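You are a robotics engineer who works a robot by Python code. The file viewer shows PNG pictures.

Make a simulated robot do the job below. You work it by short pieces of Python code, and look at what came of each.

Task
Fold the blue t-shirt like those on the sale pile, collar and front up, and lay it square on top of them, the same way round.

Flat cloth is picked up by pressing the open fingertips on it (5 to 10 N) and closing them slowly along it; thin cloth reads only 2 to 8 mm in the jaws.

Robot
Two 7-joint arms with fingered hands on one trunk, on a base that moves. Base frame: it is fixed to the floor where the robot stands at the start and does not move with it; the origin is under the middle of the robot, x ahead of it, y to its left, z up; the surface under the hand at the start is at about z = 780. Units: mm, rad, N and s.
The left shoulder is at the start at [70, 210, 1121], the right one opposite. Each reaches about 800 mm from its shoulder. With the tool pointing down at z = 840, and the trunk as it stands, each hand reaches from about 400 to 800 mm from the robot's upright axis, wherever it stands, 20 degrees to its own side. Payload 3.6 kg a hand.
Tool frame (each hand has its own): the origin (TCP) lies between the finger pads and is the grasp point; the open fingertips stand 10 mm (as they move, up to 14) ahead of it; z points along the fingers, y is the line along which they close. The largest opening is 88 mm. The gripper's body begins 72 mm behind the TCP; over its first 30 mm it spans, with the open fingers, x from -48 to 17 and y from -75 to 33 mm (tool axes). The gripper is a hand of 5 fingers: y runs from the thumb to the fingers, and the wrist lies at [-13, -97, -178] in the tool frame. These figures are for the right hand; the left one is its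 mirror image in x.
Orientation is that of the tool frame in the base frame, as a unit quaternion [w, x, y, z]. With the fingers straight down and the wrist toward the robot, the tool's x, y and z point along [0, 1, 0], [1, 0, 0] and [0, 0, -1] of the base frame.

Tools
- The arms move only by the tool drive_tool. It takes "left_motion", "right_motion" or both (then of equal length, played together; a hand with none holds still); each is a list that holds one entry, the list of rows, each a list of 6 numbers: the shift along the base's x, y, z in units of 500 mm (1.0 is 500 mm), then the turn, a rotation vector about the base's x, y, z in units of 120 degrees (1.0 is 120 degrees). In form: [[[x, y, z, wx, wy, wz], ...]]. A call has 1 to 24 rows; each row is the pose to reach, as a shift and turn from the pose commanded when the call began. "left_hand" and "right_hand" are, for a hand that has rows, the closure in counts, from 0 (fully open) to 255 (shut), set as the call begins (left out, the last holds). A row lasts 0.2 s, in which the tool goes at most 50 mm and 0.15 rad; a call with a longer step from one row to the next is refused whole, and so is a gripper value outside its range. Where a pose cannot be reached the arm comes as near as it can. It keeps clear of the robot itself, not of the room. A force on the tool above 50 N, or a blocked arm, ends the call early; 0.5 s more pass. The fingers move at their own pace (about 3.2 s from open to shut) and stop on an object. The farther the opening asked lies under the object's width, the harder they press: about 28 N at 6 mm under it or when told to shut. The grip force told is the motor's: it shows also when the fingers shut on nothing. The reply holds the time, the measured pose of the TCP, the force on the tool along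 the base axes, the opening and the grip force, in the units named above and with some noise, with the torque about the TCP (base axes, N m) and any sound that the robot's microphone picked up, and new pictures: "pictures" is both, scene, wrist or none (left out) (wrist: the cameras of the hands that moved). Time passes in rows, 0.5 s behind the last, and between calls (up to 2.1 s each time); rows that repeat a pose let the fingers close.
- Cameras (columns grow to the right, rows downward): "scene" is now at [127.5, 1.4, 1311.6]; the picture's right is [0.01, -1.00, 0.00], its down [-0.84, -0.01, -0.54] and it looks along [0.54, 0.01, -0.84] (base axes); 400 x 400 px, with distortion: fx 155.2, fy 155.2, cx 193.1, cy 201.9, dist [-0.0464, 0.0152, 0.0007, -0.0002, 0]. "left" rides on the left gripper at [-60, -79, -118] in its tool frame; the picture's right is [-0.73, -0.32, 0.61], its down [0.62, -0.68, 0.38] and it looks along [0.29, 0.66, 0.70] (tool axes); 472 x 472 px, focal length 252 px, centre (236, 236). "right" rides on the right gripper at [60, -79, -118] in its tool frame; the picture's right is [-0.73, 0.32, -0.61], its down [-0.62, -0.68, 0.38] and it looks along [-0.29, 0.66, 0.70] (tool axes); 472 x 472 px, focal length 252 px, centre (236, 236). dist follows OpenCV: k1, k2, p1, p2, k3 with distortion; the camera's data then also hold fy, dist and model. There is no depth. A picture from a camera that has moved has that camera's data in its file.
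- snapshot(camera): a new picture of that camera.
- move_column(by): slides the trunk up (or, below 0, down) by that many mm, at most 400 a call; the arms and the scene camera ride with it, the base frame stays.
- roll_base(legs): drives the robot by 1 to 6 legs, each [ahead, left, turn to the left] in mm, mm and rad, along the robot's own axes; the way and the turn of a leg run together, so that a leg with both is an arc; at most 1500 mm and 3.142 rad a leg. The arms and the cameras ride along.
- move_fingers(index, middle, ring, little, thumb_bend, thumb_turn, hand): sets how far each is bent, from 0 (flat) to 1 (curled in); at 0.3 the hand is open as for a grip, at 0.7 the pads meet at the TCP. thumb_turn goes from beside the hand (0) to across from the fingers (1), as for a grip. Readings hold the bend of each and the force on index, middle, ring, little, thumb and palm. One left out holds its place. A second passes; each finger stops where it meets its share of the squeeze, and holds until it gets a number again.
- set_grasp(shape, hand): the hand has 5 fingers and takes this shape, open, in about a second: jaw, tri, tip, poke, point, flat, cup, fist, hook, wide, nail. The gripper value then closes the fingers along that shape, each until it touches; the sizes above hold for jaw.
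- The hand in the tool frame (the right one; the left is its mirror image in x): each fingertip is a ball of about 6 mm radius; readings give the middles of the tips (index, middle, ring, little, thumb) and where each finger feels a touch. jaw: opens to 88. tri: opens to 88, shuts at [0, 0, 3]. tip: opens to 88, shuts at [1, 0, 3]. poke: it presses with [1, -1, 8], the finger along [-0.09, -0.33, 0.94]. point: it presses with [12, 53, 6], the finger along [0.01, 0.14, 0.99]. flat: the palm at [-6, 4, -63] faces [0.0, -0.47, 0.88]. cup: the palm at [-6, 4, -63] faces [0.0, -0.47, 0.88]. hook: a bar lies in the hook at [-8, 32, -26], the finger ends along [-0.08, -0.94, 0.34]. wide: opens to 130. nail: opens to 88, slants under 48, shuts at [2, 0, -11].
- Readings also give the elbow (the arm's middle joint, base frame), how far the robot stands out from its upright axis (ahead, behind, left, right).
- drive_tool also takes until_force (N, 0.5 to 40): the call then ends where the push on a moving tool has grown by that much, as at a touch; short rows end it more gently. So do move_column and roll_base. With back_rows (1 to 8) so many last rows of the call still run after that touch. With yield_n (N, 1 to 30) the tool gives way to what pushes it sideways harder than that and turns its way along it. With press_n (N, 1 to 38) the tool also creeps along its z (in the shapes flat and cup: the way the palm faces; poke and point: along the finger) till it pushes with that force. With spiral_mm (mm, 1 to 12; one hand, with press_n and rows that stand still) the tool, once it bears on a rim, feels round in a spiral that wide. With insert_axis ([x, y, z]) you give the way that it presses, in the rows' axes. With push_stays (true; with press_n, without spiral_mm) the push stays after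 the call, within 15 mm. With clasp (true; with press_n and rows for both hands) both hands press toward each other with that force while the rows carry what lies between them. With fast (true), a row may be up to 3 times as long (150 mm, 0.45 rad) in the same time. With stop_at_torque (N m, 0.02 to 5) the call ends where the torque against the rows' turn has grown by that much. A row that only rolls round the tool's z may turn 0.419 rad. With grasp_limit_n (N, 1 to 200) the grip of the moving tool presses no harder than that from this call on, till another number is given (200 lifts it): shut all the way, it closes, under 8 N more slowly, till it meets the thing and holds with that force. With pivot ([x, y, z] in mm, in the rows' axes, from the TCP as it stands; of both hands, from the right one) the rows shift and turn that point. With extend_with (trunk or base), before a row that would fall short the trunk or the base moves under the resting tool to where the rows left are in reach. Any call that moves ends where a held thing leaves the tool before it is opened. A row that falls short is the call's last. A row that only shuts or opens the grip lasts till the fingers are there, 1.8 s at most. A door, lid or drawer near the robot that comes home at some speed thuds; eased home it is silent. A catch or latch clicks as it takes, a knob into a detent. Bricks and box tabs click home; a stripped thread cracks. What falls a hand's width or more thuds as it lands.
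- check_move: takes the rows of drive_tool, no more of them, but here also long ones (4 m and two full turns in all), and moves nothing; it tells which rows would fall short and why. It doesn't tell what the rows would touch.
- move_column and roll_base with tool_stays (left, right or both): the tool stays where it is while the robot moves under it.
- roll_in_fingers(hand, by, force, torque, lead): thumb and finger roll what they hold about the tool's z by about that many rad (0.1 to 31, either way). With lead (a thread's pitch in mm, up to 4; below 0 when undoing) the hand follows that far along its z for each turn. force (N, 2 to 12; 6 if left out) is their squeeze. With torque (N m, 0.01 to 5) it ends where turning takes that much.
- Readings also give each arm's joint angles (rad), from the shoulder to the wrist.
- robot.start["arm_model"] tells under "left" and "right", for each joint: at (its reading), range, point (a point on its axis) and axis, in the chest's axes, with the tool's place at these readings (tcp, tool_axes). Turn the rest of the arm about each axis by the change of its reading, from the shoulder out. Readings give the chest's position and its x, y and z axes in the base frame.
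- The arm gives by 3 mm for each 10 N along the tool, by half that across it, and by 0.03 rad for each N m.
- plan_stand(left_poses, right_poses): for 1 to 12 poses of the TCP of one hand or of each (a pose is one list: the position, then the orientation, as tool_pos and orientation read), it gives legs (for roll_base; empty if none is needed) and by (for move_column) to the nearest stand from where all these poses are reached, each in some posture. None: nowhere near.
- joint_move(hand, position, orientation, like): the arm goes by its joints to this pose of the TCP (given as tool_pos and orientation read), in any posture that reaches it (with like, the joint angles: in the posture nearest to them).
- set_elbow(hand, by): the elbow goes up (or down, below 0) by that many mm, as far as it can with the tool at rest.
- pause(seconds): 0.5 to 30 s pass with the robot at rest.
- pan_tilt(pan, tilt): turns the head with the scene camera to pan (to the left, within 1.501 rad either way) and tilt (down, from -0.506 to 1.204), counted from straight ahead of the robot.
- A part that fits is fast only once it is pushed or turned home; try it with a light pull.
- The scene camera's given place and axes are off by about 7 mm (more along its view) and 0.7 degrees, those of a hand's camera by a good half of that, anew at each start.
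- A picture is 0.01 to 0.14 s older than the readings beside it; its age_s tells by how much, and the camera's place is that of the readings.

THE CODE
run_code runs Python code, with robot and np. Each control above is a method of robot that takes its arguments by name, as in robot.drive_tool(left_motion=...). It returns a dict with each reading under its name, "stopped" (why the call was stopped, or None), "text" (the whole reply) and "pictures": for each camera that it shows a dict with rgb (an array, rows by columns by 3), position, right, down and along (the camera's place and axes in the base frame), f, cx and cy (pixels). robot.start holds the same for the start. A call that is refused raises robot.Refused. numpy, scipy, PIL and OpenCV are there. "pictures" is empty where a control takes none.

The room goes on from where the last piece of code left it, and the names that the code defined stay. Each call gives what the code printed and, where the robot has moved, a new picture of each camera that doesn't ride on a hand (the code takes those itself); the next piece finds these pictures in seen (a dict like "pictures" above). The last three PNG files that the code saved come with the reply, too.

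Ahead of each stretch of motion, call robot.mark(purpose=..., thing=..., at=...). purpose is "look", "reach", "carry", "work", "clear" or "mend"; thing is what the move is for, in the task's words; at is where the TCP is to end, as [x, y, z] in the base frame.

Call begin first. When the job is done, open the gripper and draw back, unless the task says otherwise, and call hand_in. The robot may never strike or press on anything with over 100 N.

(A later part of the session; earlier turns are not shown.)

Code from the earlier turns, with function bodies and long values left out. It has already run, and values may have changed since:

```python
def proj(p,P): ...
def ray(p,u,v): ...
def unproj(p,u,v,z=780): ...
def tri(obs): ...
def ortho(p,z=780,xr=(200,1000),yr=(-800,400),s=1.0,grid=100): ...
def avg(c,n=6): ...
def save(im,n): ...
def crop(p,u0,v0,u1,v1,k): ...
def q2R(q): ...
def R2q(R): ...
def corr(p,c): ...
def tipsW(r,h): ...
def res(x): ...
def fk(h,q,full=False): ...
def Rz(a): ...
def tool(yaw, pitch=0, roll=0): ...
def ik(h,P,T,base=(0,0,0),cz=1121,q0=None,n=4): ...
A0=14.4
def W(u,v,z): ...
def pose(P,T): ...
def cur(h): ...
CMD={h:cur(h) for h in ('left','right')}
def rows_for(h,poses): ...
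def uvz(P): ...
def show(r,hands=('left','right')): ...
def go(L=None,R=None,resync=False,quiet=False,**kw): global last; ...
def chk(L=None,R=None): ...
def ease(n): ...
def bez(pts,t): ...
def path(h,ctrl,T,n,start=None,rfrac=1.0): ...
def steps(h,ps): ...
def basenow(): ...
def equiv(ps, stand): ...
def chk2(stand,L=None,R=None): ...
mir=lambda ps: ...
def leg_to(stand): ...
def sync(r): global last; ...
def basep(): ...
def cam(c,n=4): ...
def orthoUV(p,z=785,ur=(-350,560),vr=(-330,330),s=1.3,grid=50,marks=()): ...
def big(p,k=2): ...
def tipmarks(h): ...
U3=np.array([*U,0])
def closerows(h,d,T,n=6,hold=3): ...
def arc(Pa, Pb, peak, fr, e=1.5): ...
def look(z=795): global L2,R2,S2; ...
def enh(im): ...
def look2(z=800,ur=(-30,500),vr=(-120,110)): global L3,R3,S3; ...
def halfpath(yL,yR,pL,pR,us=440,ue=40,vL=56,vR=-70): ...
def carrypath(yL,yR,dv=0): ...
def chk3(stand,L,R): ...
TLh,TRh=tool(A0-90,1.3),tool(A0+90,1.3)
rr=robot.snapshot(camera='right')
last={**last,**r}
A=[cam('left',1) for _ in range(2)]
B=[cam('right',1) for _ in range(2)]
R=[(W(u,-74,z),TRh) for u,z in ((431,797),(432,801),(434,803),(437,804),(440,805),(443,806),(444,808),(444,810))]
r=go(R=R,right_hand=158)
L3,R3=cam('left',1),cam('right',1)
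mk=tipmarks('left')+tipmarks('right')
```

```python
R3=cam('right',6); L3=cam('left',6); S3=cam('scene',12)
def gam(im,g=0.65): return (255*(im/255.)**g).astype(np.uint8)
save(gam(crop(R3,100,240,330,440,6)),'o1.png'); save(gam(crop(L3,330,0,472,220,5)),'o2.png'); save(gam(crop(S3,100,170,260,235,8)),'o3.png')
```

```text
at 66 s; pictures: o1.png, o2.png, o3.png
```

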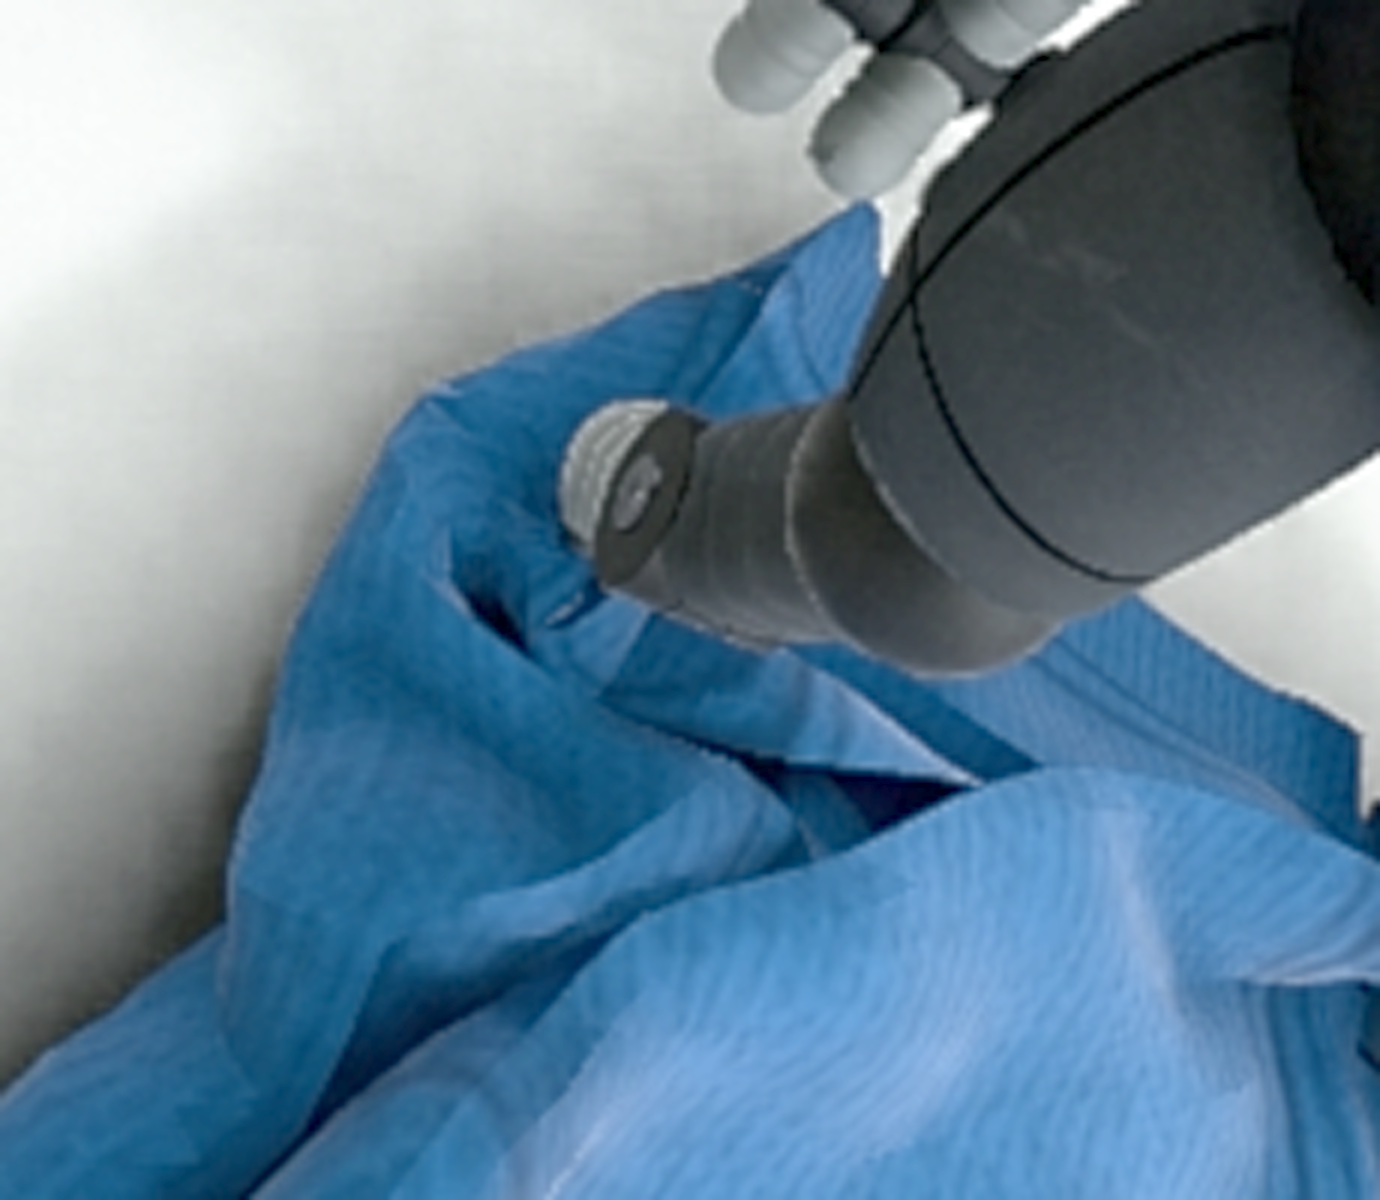

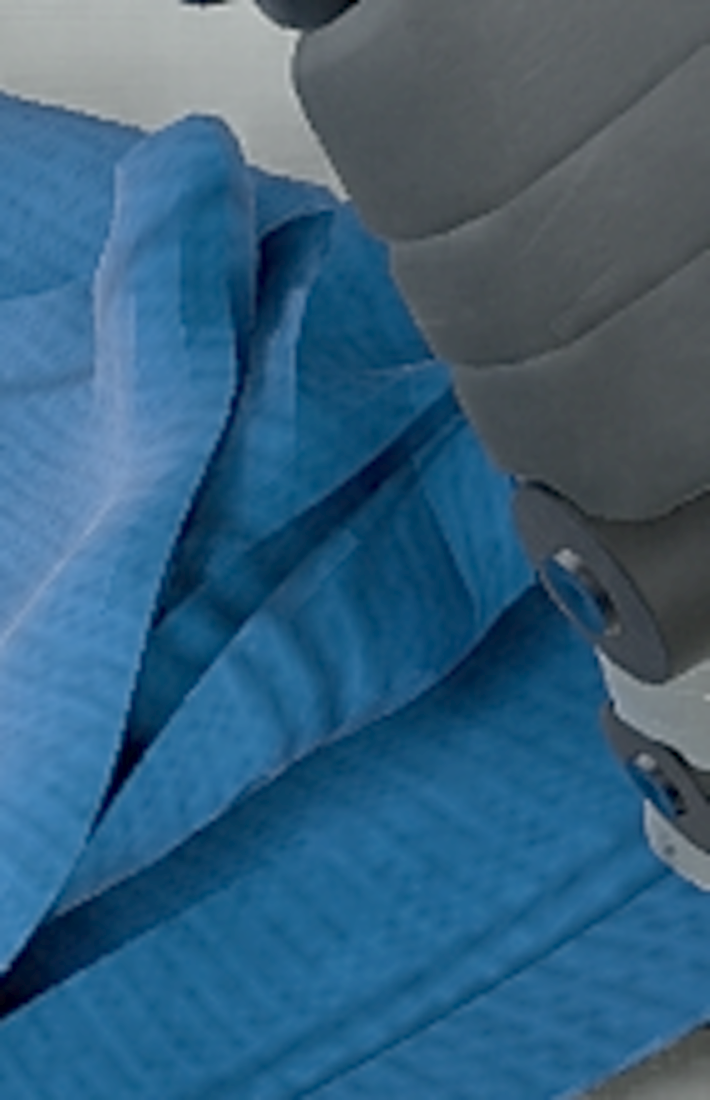

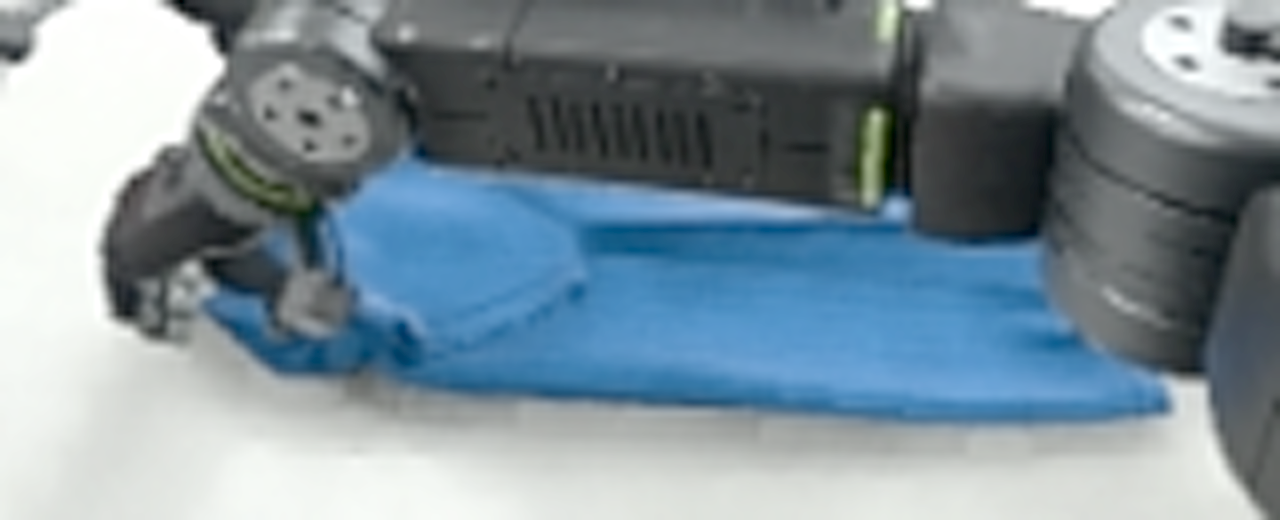

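```python
R=[(W(u,-75,z),TRh) for u,z in ((450,813),(458,818),(464,826),(466,836),(464,844))]
r=go(R=R)
def look3(z=793,ur=(330,510),vr=(-120,110),s=4):
    global L3,R3
    L3,R3=cam('left',2),cam('right',2)
    save(gam(np.hstack([big(L3),big(R3)]),0.8),'o1.png')
    mk=tipmarks('left')+tipmarks('right')
    save(gam(np.hstack([orthoUV(p,z=z,ur=ur,vr=vr,s=s,grid=20,marks=mk) for p in (L3,R3)]),0.8),'o2.png')
look3()
```

```text
t 67.3 stopped None
left uvz [429.3   64.95 795.1 ] F [-0.5, -1.2, 5.4] gap 0.0 grip 28.1 ff [0.1, 0.1, 0.0, 0.0, 0.1, 0.0]
right uvz [463.67 -74.38 843.7 ] F [0.6, -1.4, 1.3] gap 34.2 grip 0.0 ff [0.0, 0.0, 0.0, 0.1, 0.1, 0.1]
at 67 s; pictures: scene, o1.png, o2.png
```

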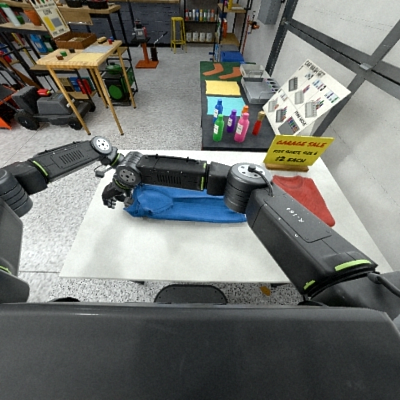

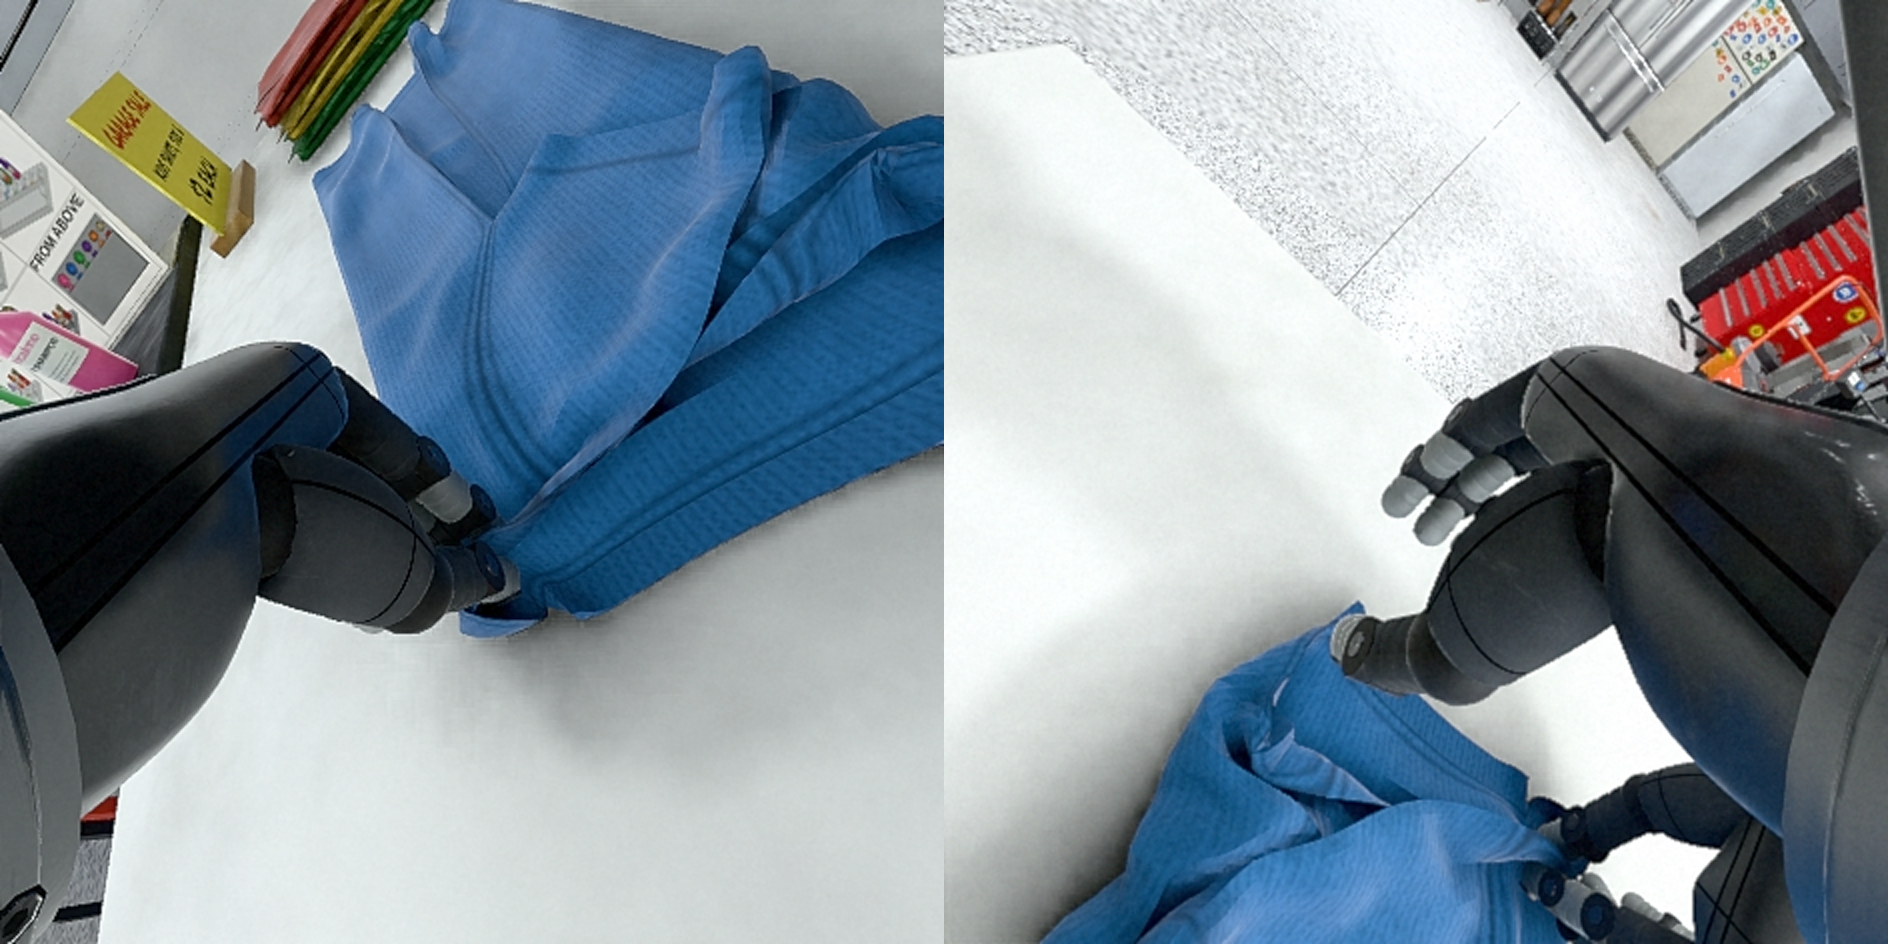

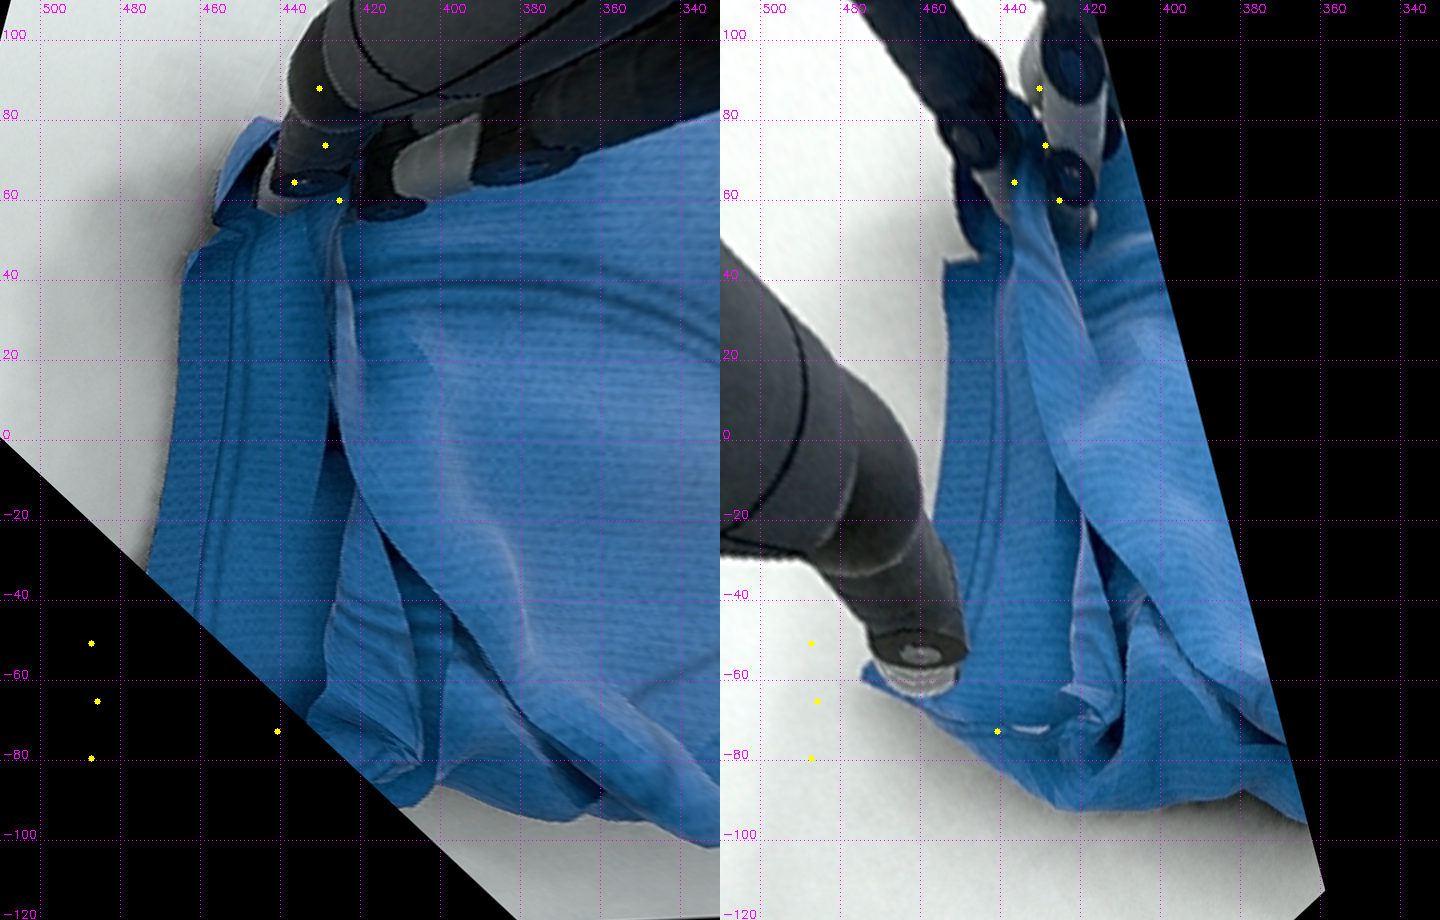

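```python
R3=cam('right',8); L3=cam('left',8); S3=cam('scene',12)
save(gam(crop(R3,70,285,260,465,7)),'o1.png'); save(gam(crop(L3,330,0,472,200,6)),'o2.png'); save(gam(crop(S3,105,175,185,230,14)),'o3.png')
```

```text
at 67 s; pictures: o1.png, o2.png, o3.png
```

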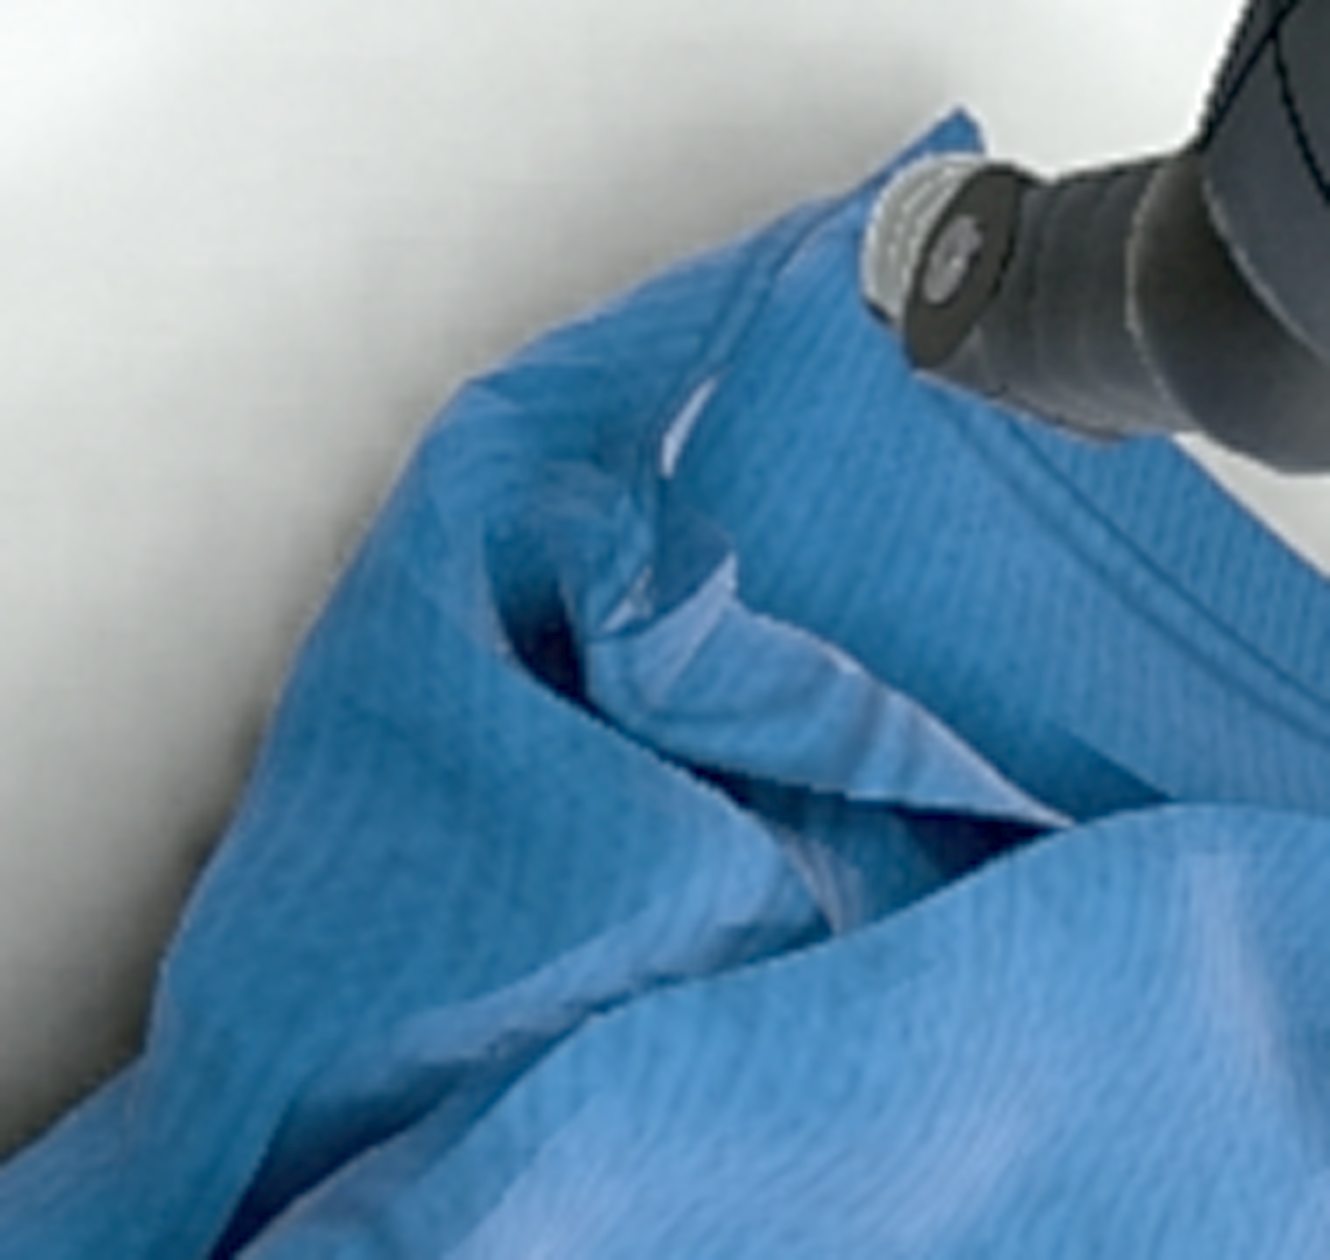

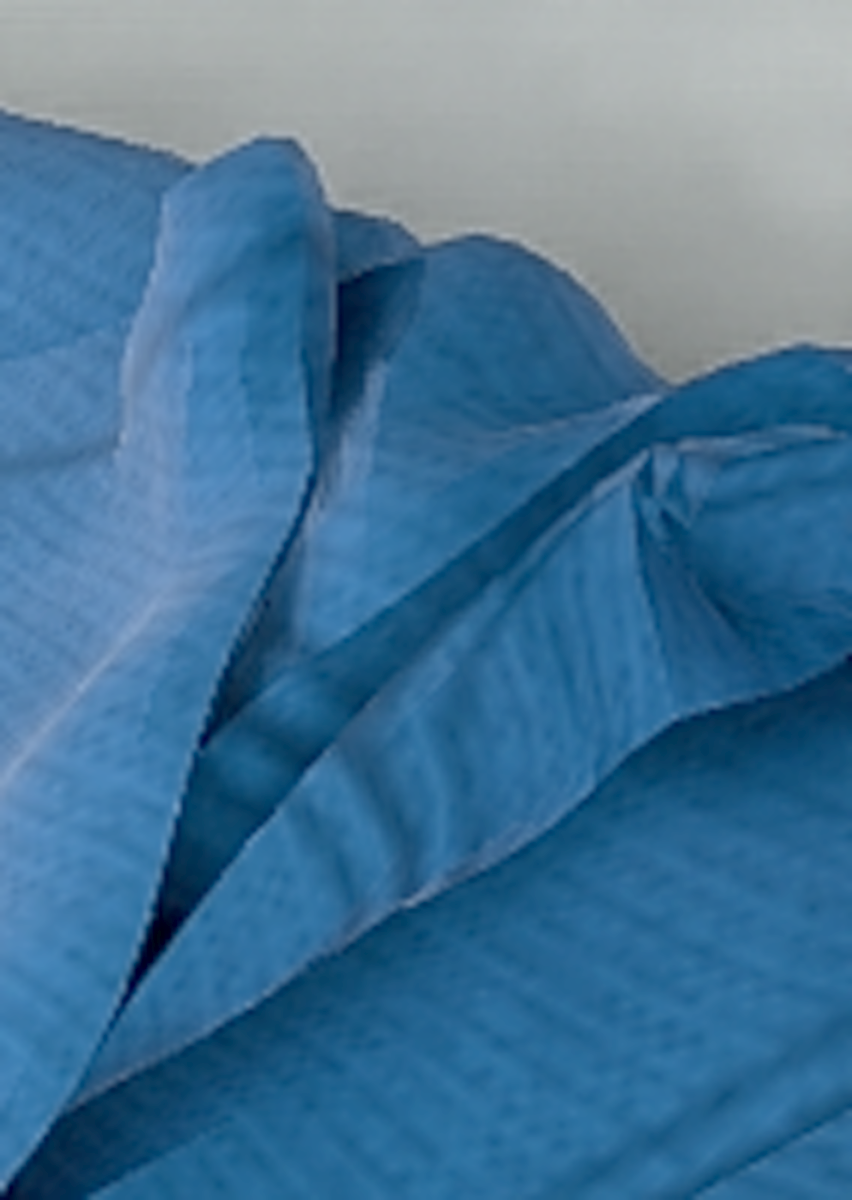

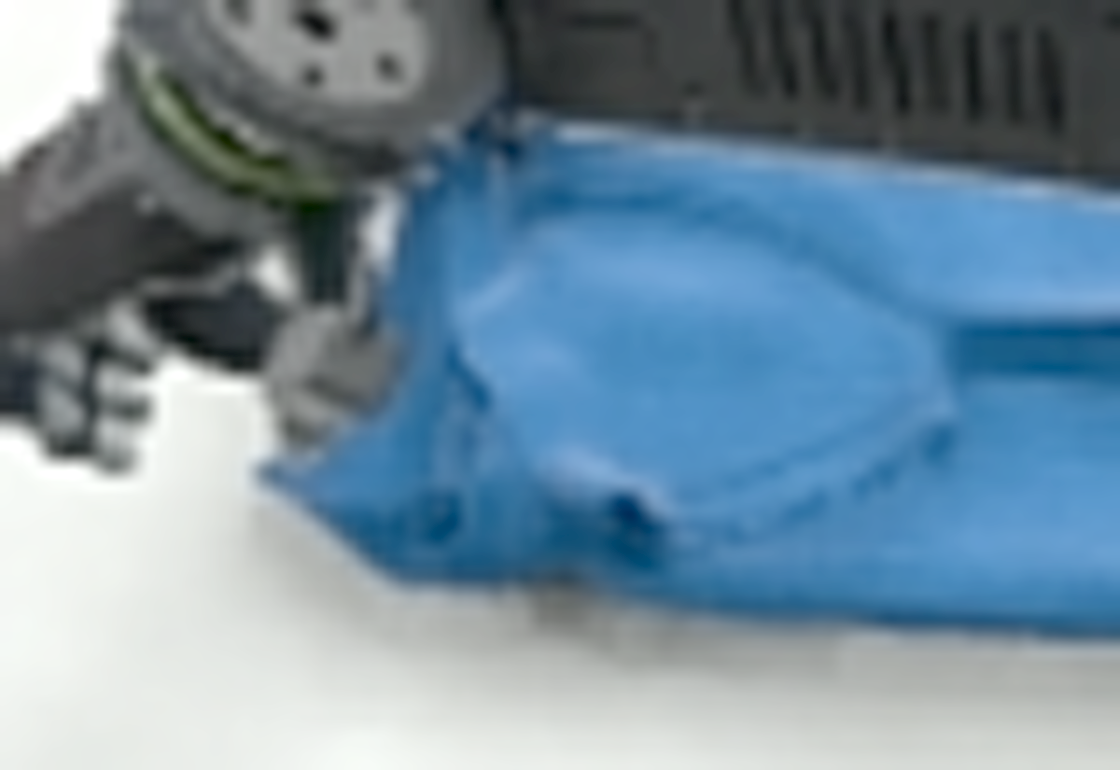

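```python
fR=lambda x,y:(R3,70+x/7,285+y/7); fL=lambda x,y:(L3,330+x/6,y/6)
for nm,a,b in (('knot',(590,645),(650,450)),('kink',(735,590),(685,718)),('armseam front',(890,700),(405,900)),('armseam top',(850,795),(340,745)),('ridge2 end',(490,560),(790,345)),('ridge2 seam',(790,850),(300,660))):
    X,e_=tri([fR(*a),fL(*b)]); print(nm,uvz(X),e_)
for nm,a in (('collar tip',(962,105)),('corner',(465,380)),('edge kink',(150,1050)),('valley',(550,650))):
    print(nm,[uvz(unproj(*fR(*a),z)) for z in (784,795,805)])
print(uvz(L3['position']),uvz(R3['position']))
```

```text
knot [412.22 -74.15 801.08] [0.4, 0.4]
kink [425.01 -61.81 790.79] [2.8, 2.8]
armseam front [422.64 -41.34 790.15] [1.4, 1.4]
armseam top [412.51 -45.87 798.62] [0.9, 0.9]
ridge2 end [413.64 -84.64 801.05] [0.2, 0.2]
ridge2 seam [405.74 -49.72 801.46] [0.4, 0.4]
collar tip [array([480.23, -55.93, 784.  ]), array([474.21, -60.68, 795.  ]), array([468.73, -64.99, 805.  ])]
corner [array([428.43, -90.07, 784.  ]), array([425.65, -92.69, 795.  ]), array([423.12, -95.07, 805.  ])]
edge kink [array([379.21, -84.53, 784.  ]), array([379.5 , -87.49, 795.  ]), array([379.76, -90.18, 805.  ])]
valley [array([413.18, -70.83, 784.  ]), array([411.35, -74.64, 795.  ]), array([409.68, -78.11, 805.  ])]
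[513.78   6.99 909.08] [ 383.89 -131.91  960.01]
at 67 s; pictures: none, as the robot has not moved
```

```python
robot.mark(purpose='mend',thing='blue t-shirt: stroke the near shoulder seam back in place',at=[float(a) for a in W(482,-77,804)])
Ts=tool(A0+90,14)
R=path('right',[W(432,-74,842),W(431,-74,808)],Ts,5)
R+=[(W(u,v,z),Ts) for u,v,z in ((432,-74,803.5),(438,-74.5,803),(447,-75,803),(457,-75.5,803),(467,-76,803),(476,-76.5,803),(482,-77,804),(484,-77,814),(478,-76,828))]+[(W(466,-75,840),tool(A0+90,7))]
t=robot.check_move(right_motion=rows_for('right',R))['text']; print(t.split('\n')[0][:300],steps('right',R))
if 'every row' in t:
    r=go(R=R); look3()
```

```text
every row is in reach (np.float64(17.000000000000007), np.float64(0.12217304763960304))
t 70.9 stopped None
left uvz [429.3   64.95 795.1 ] F [-1.1, -0.7, 5.7] gap 0.0 grip 28.8 ff [0.0, 0.1, 0.0, 0.1, 0.0, 0.0]
right uvz [465.44 -74.85 840.2 ] F [1.2, -1.3, 1.3] gap 34.6 grip 0.0 ff [0.1, 0.0, 0.0, 0.0, 0.0, 0.1]
at 71 s; pictures: scene, o1.png, o2.png
```

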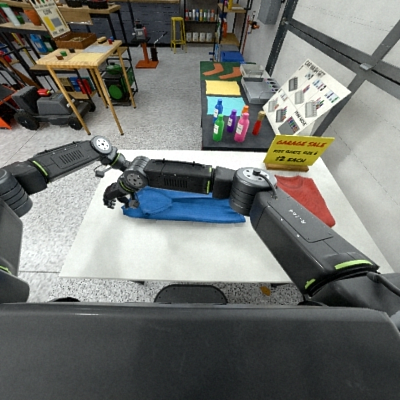

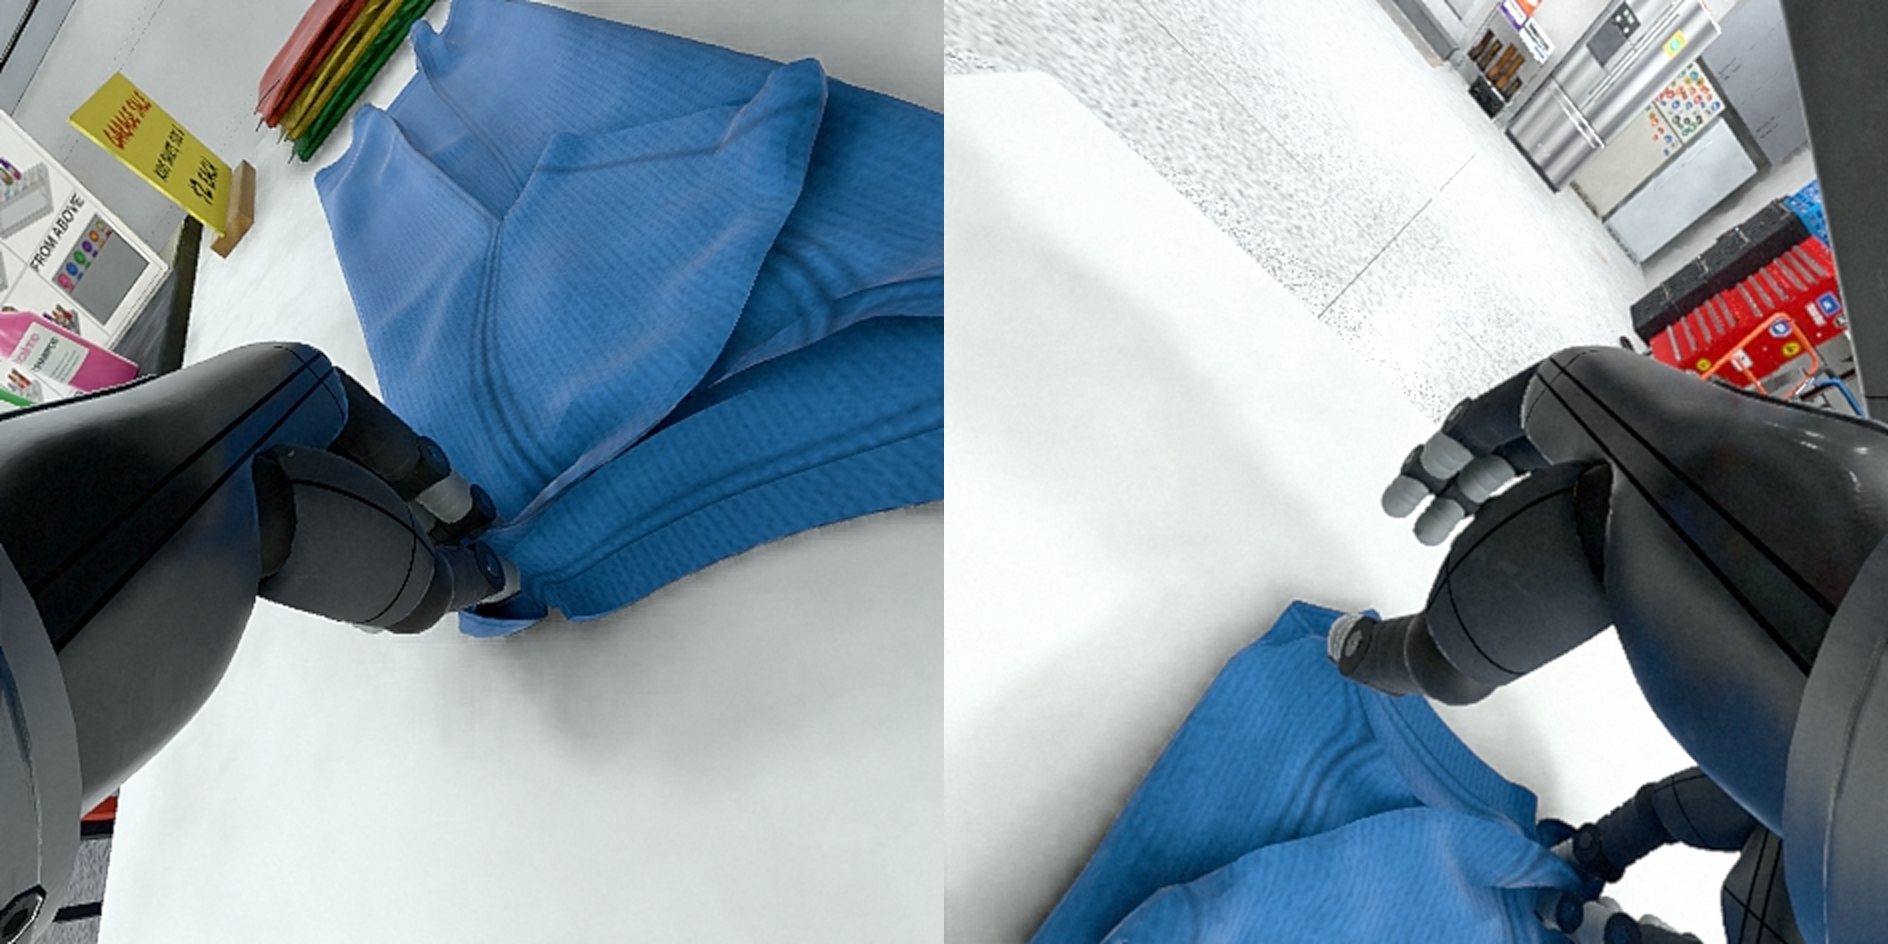

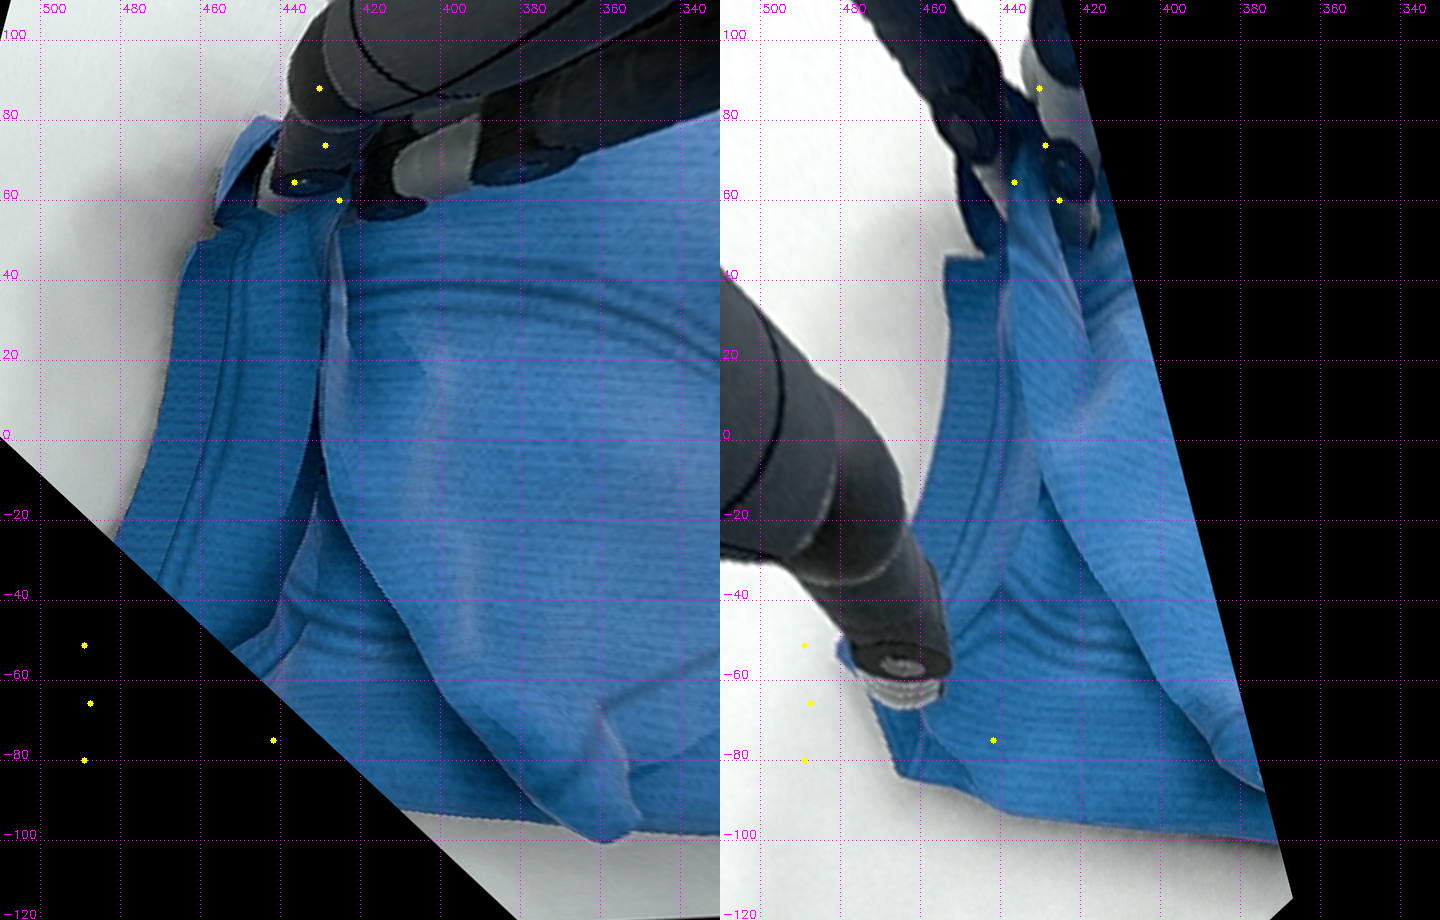

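```python
robot.mark(purpose='mend',thing='blue t-shirt: grip the near shoulder corner anew',at=[float(a) for a in W(442,-74,793)])
TRh=tool(A0+90,0.3)
PR=W(441.5,-73,796)
r=go(R=path('right',[PR+[0,0,25],PR],TRh,5),right_hand=167)
r=go(R=[(PR-[0,0,1.5],TRh)]*5,press_n=6)
print(r['right_mean force'],r['right_fingertips'],r['right_wrist_torque'])
look3()
```

```text
t 72.4 stopped None
left uvz [429.3   64.95 795.1 ] F [-0.6, -1.4, 5.8] gap 0.0 grip 27.5 ff [0.0, 0.0, 0.1, 0.1, 0.0, 0.0]
right uvz [441.05 -72.76 796.  ] F [1.5, -0.8, 2.1] gap 29.4 grip 0.1 ff [0.1, 0.0, 0.1, 0.0, 0.0, 0.1]
t 74.0 stopped None
left uvz [429.32  64.85 795.1 ] F [0.3, -1.4, 5.4] gap 0.0 grip 28.1 ff [0.0, 0.1, 0.1, 0.0, 0.1, 0.0]
right uvz [441.03 -72.66 793.5 ] F [1.3, -1.2, 4.6] gap 31.4 grip 0.0 ff [0.0, 0.0, 0.1, 0.1, 0.0, 0.0]
[1.19, -0.96, 4.17] [[4.0, 20.6, 3.2], [-9.0, 21.8, 2.8], [-24.1, 20.9, -0.2], [-35.2, 23.3, -9.9], [0.5, -22.4, 2.5]] [0.0, 0.1, 0.0]
at 74 s; pictures: scene, o1.png, o2.png
```

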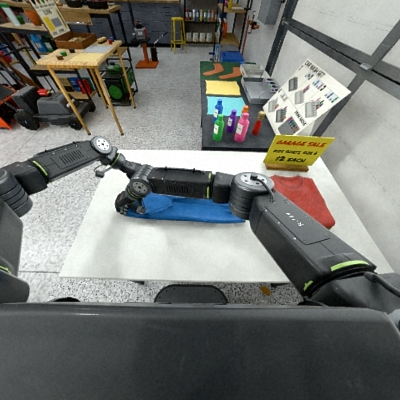

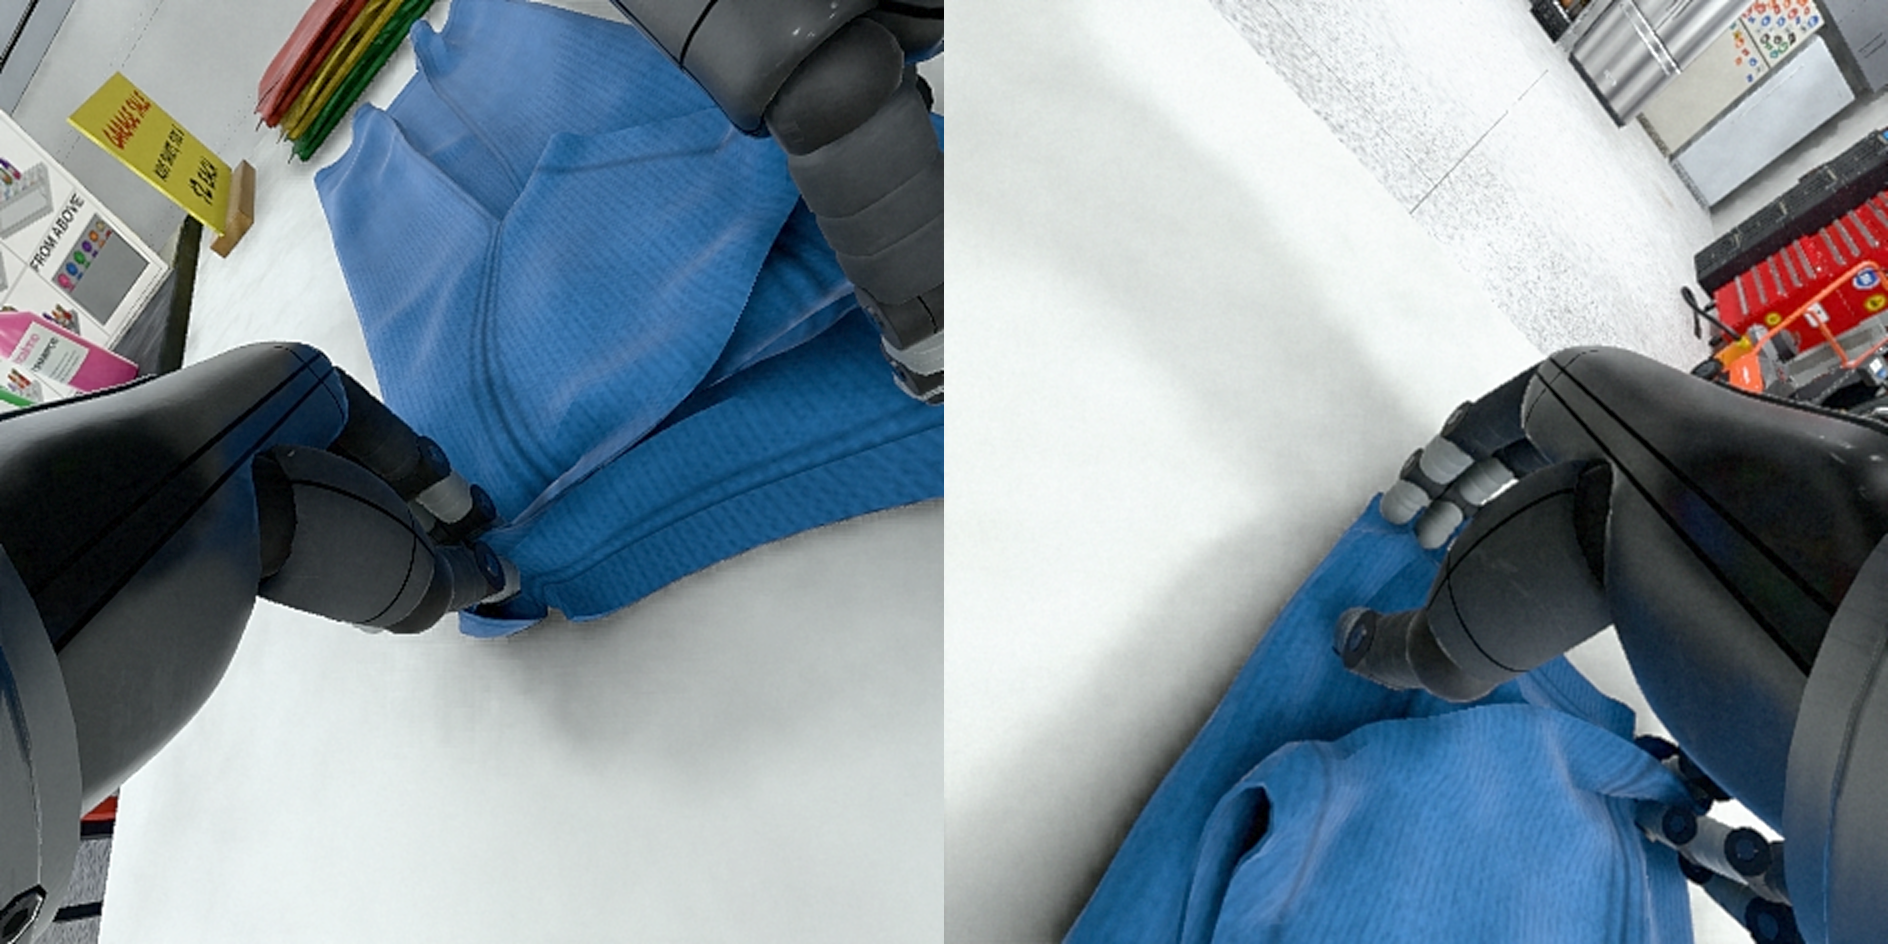

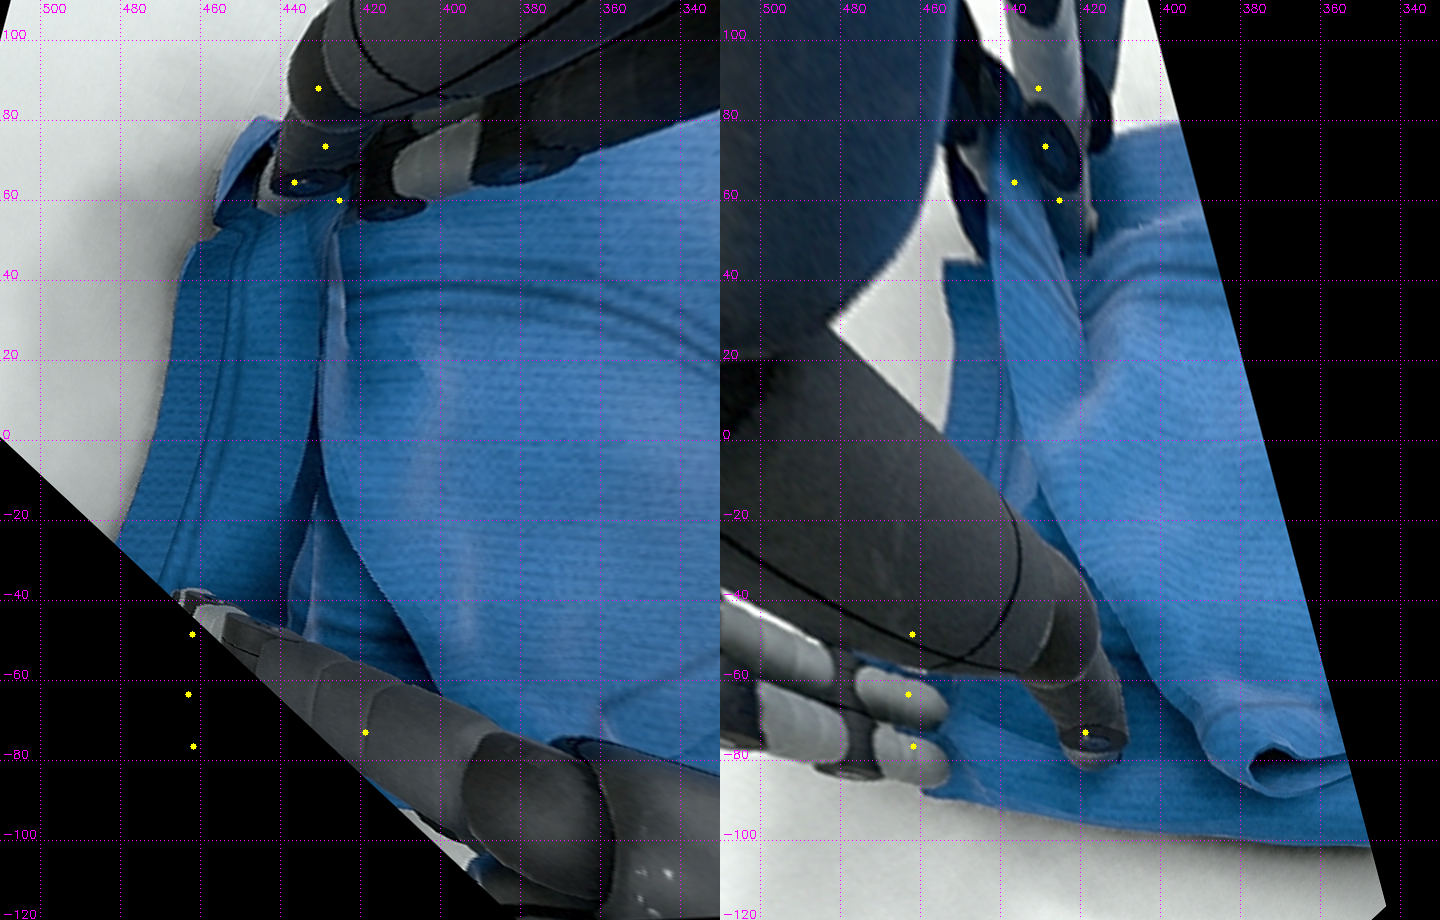

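```python
P0=CMD['right'][0]
R=[(P0-U3*d,TRh) for d in (0,0.5,2,3.5,5,6.5,8,9,9,9)]
r=go(R=R,right_hand=255,press_n=6)
print(r['right_mean force'],r['right_fingertips'],r['right_wrist_torque'])
look3()
```

```text
t 77.8 stopped None
left uvz [429.32  64.85 795.1 ] F [-0.4, -1.9, 4.6] gap 0.0 grip 28.1 ff [0.0, 0.0, 0.0, 0.1, 0.0, 0.0]
right uvz [432.39 -72.82 794.  ] F [1.1, 0.2, 5.8] gap 0.0 grip 28.4 ff [0.0, 0.1, 0.1, 0.0, 0.1, 0.0]
[0.75, -0.13, 5.93] [[4.1, 1.9, 3.1], [-9.2, 0.7, 3.7], [-23.8, -1.0, 0.5], [-35.4, 0.9, -11.1], [0.1, -10.1, 2.6]] [0.0, 0.14, 0.03]
at 78 s; pictures: scene, o1.png, o2.png
```

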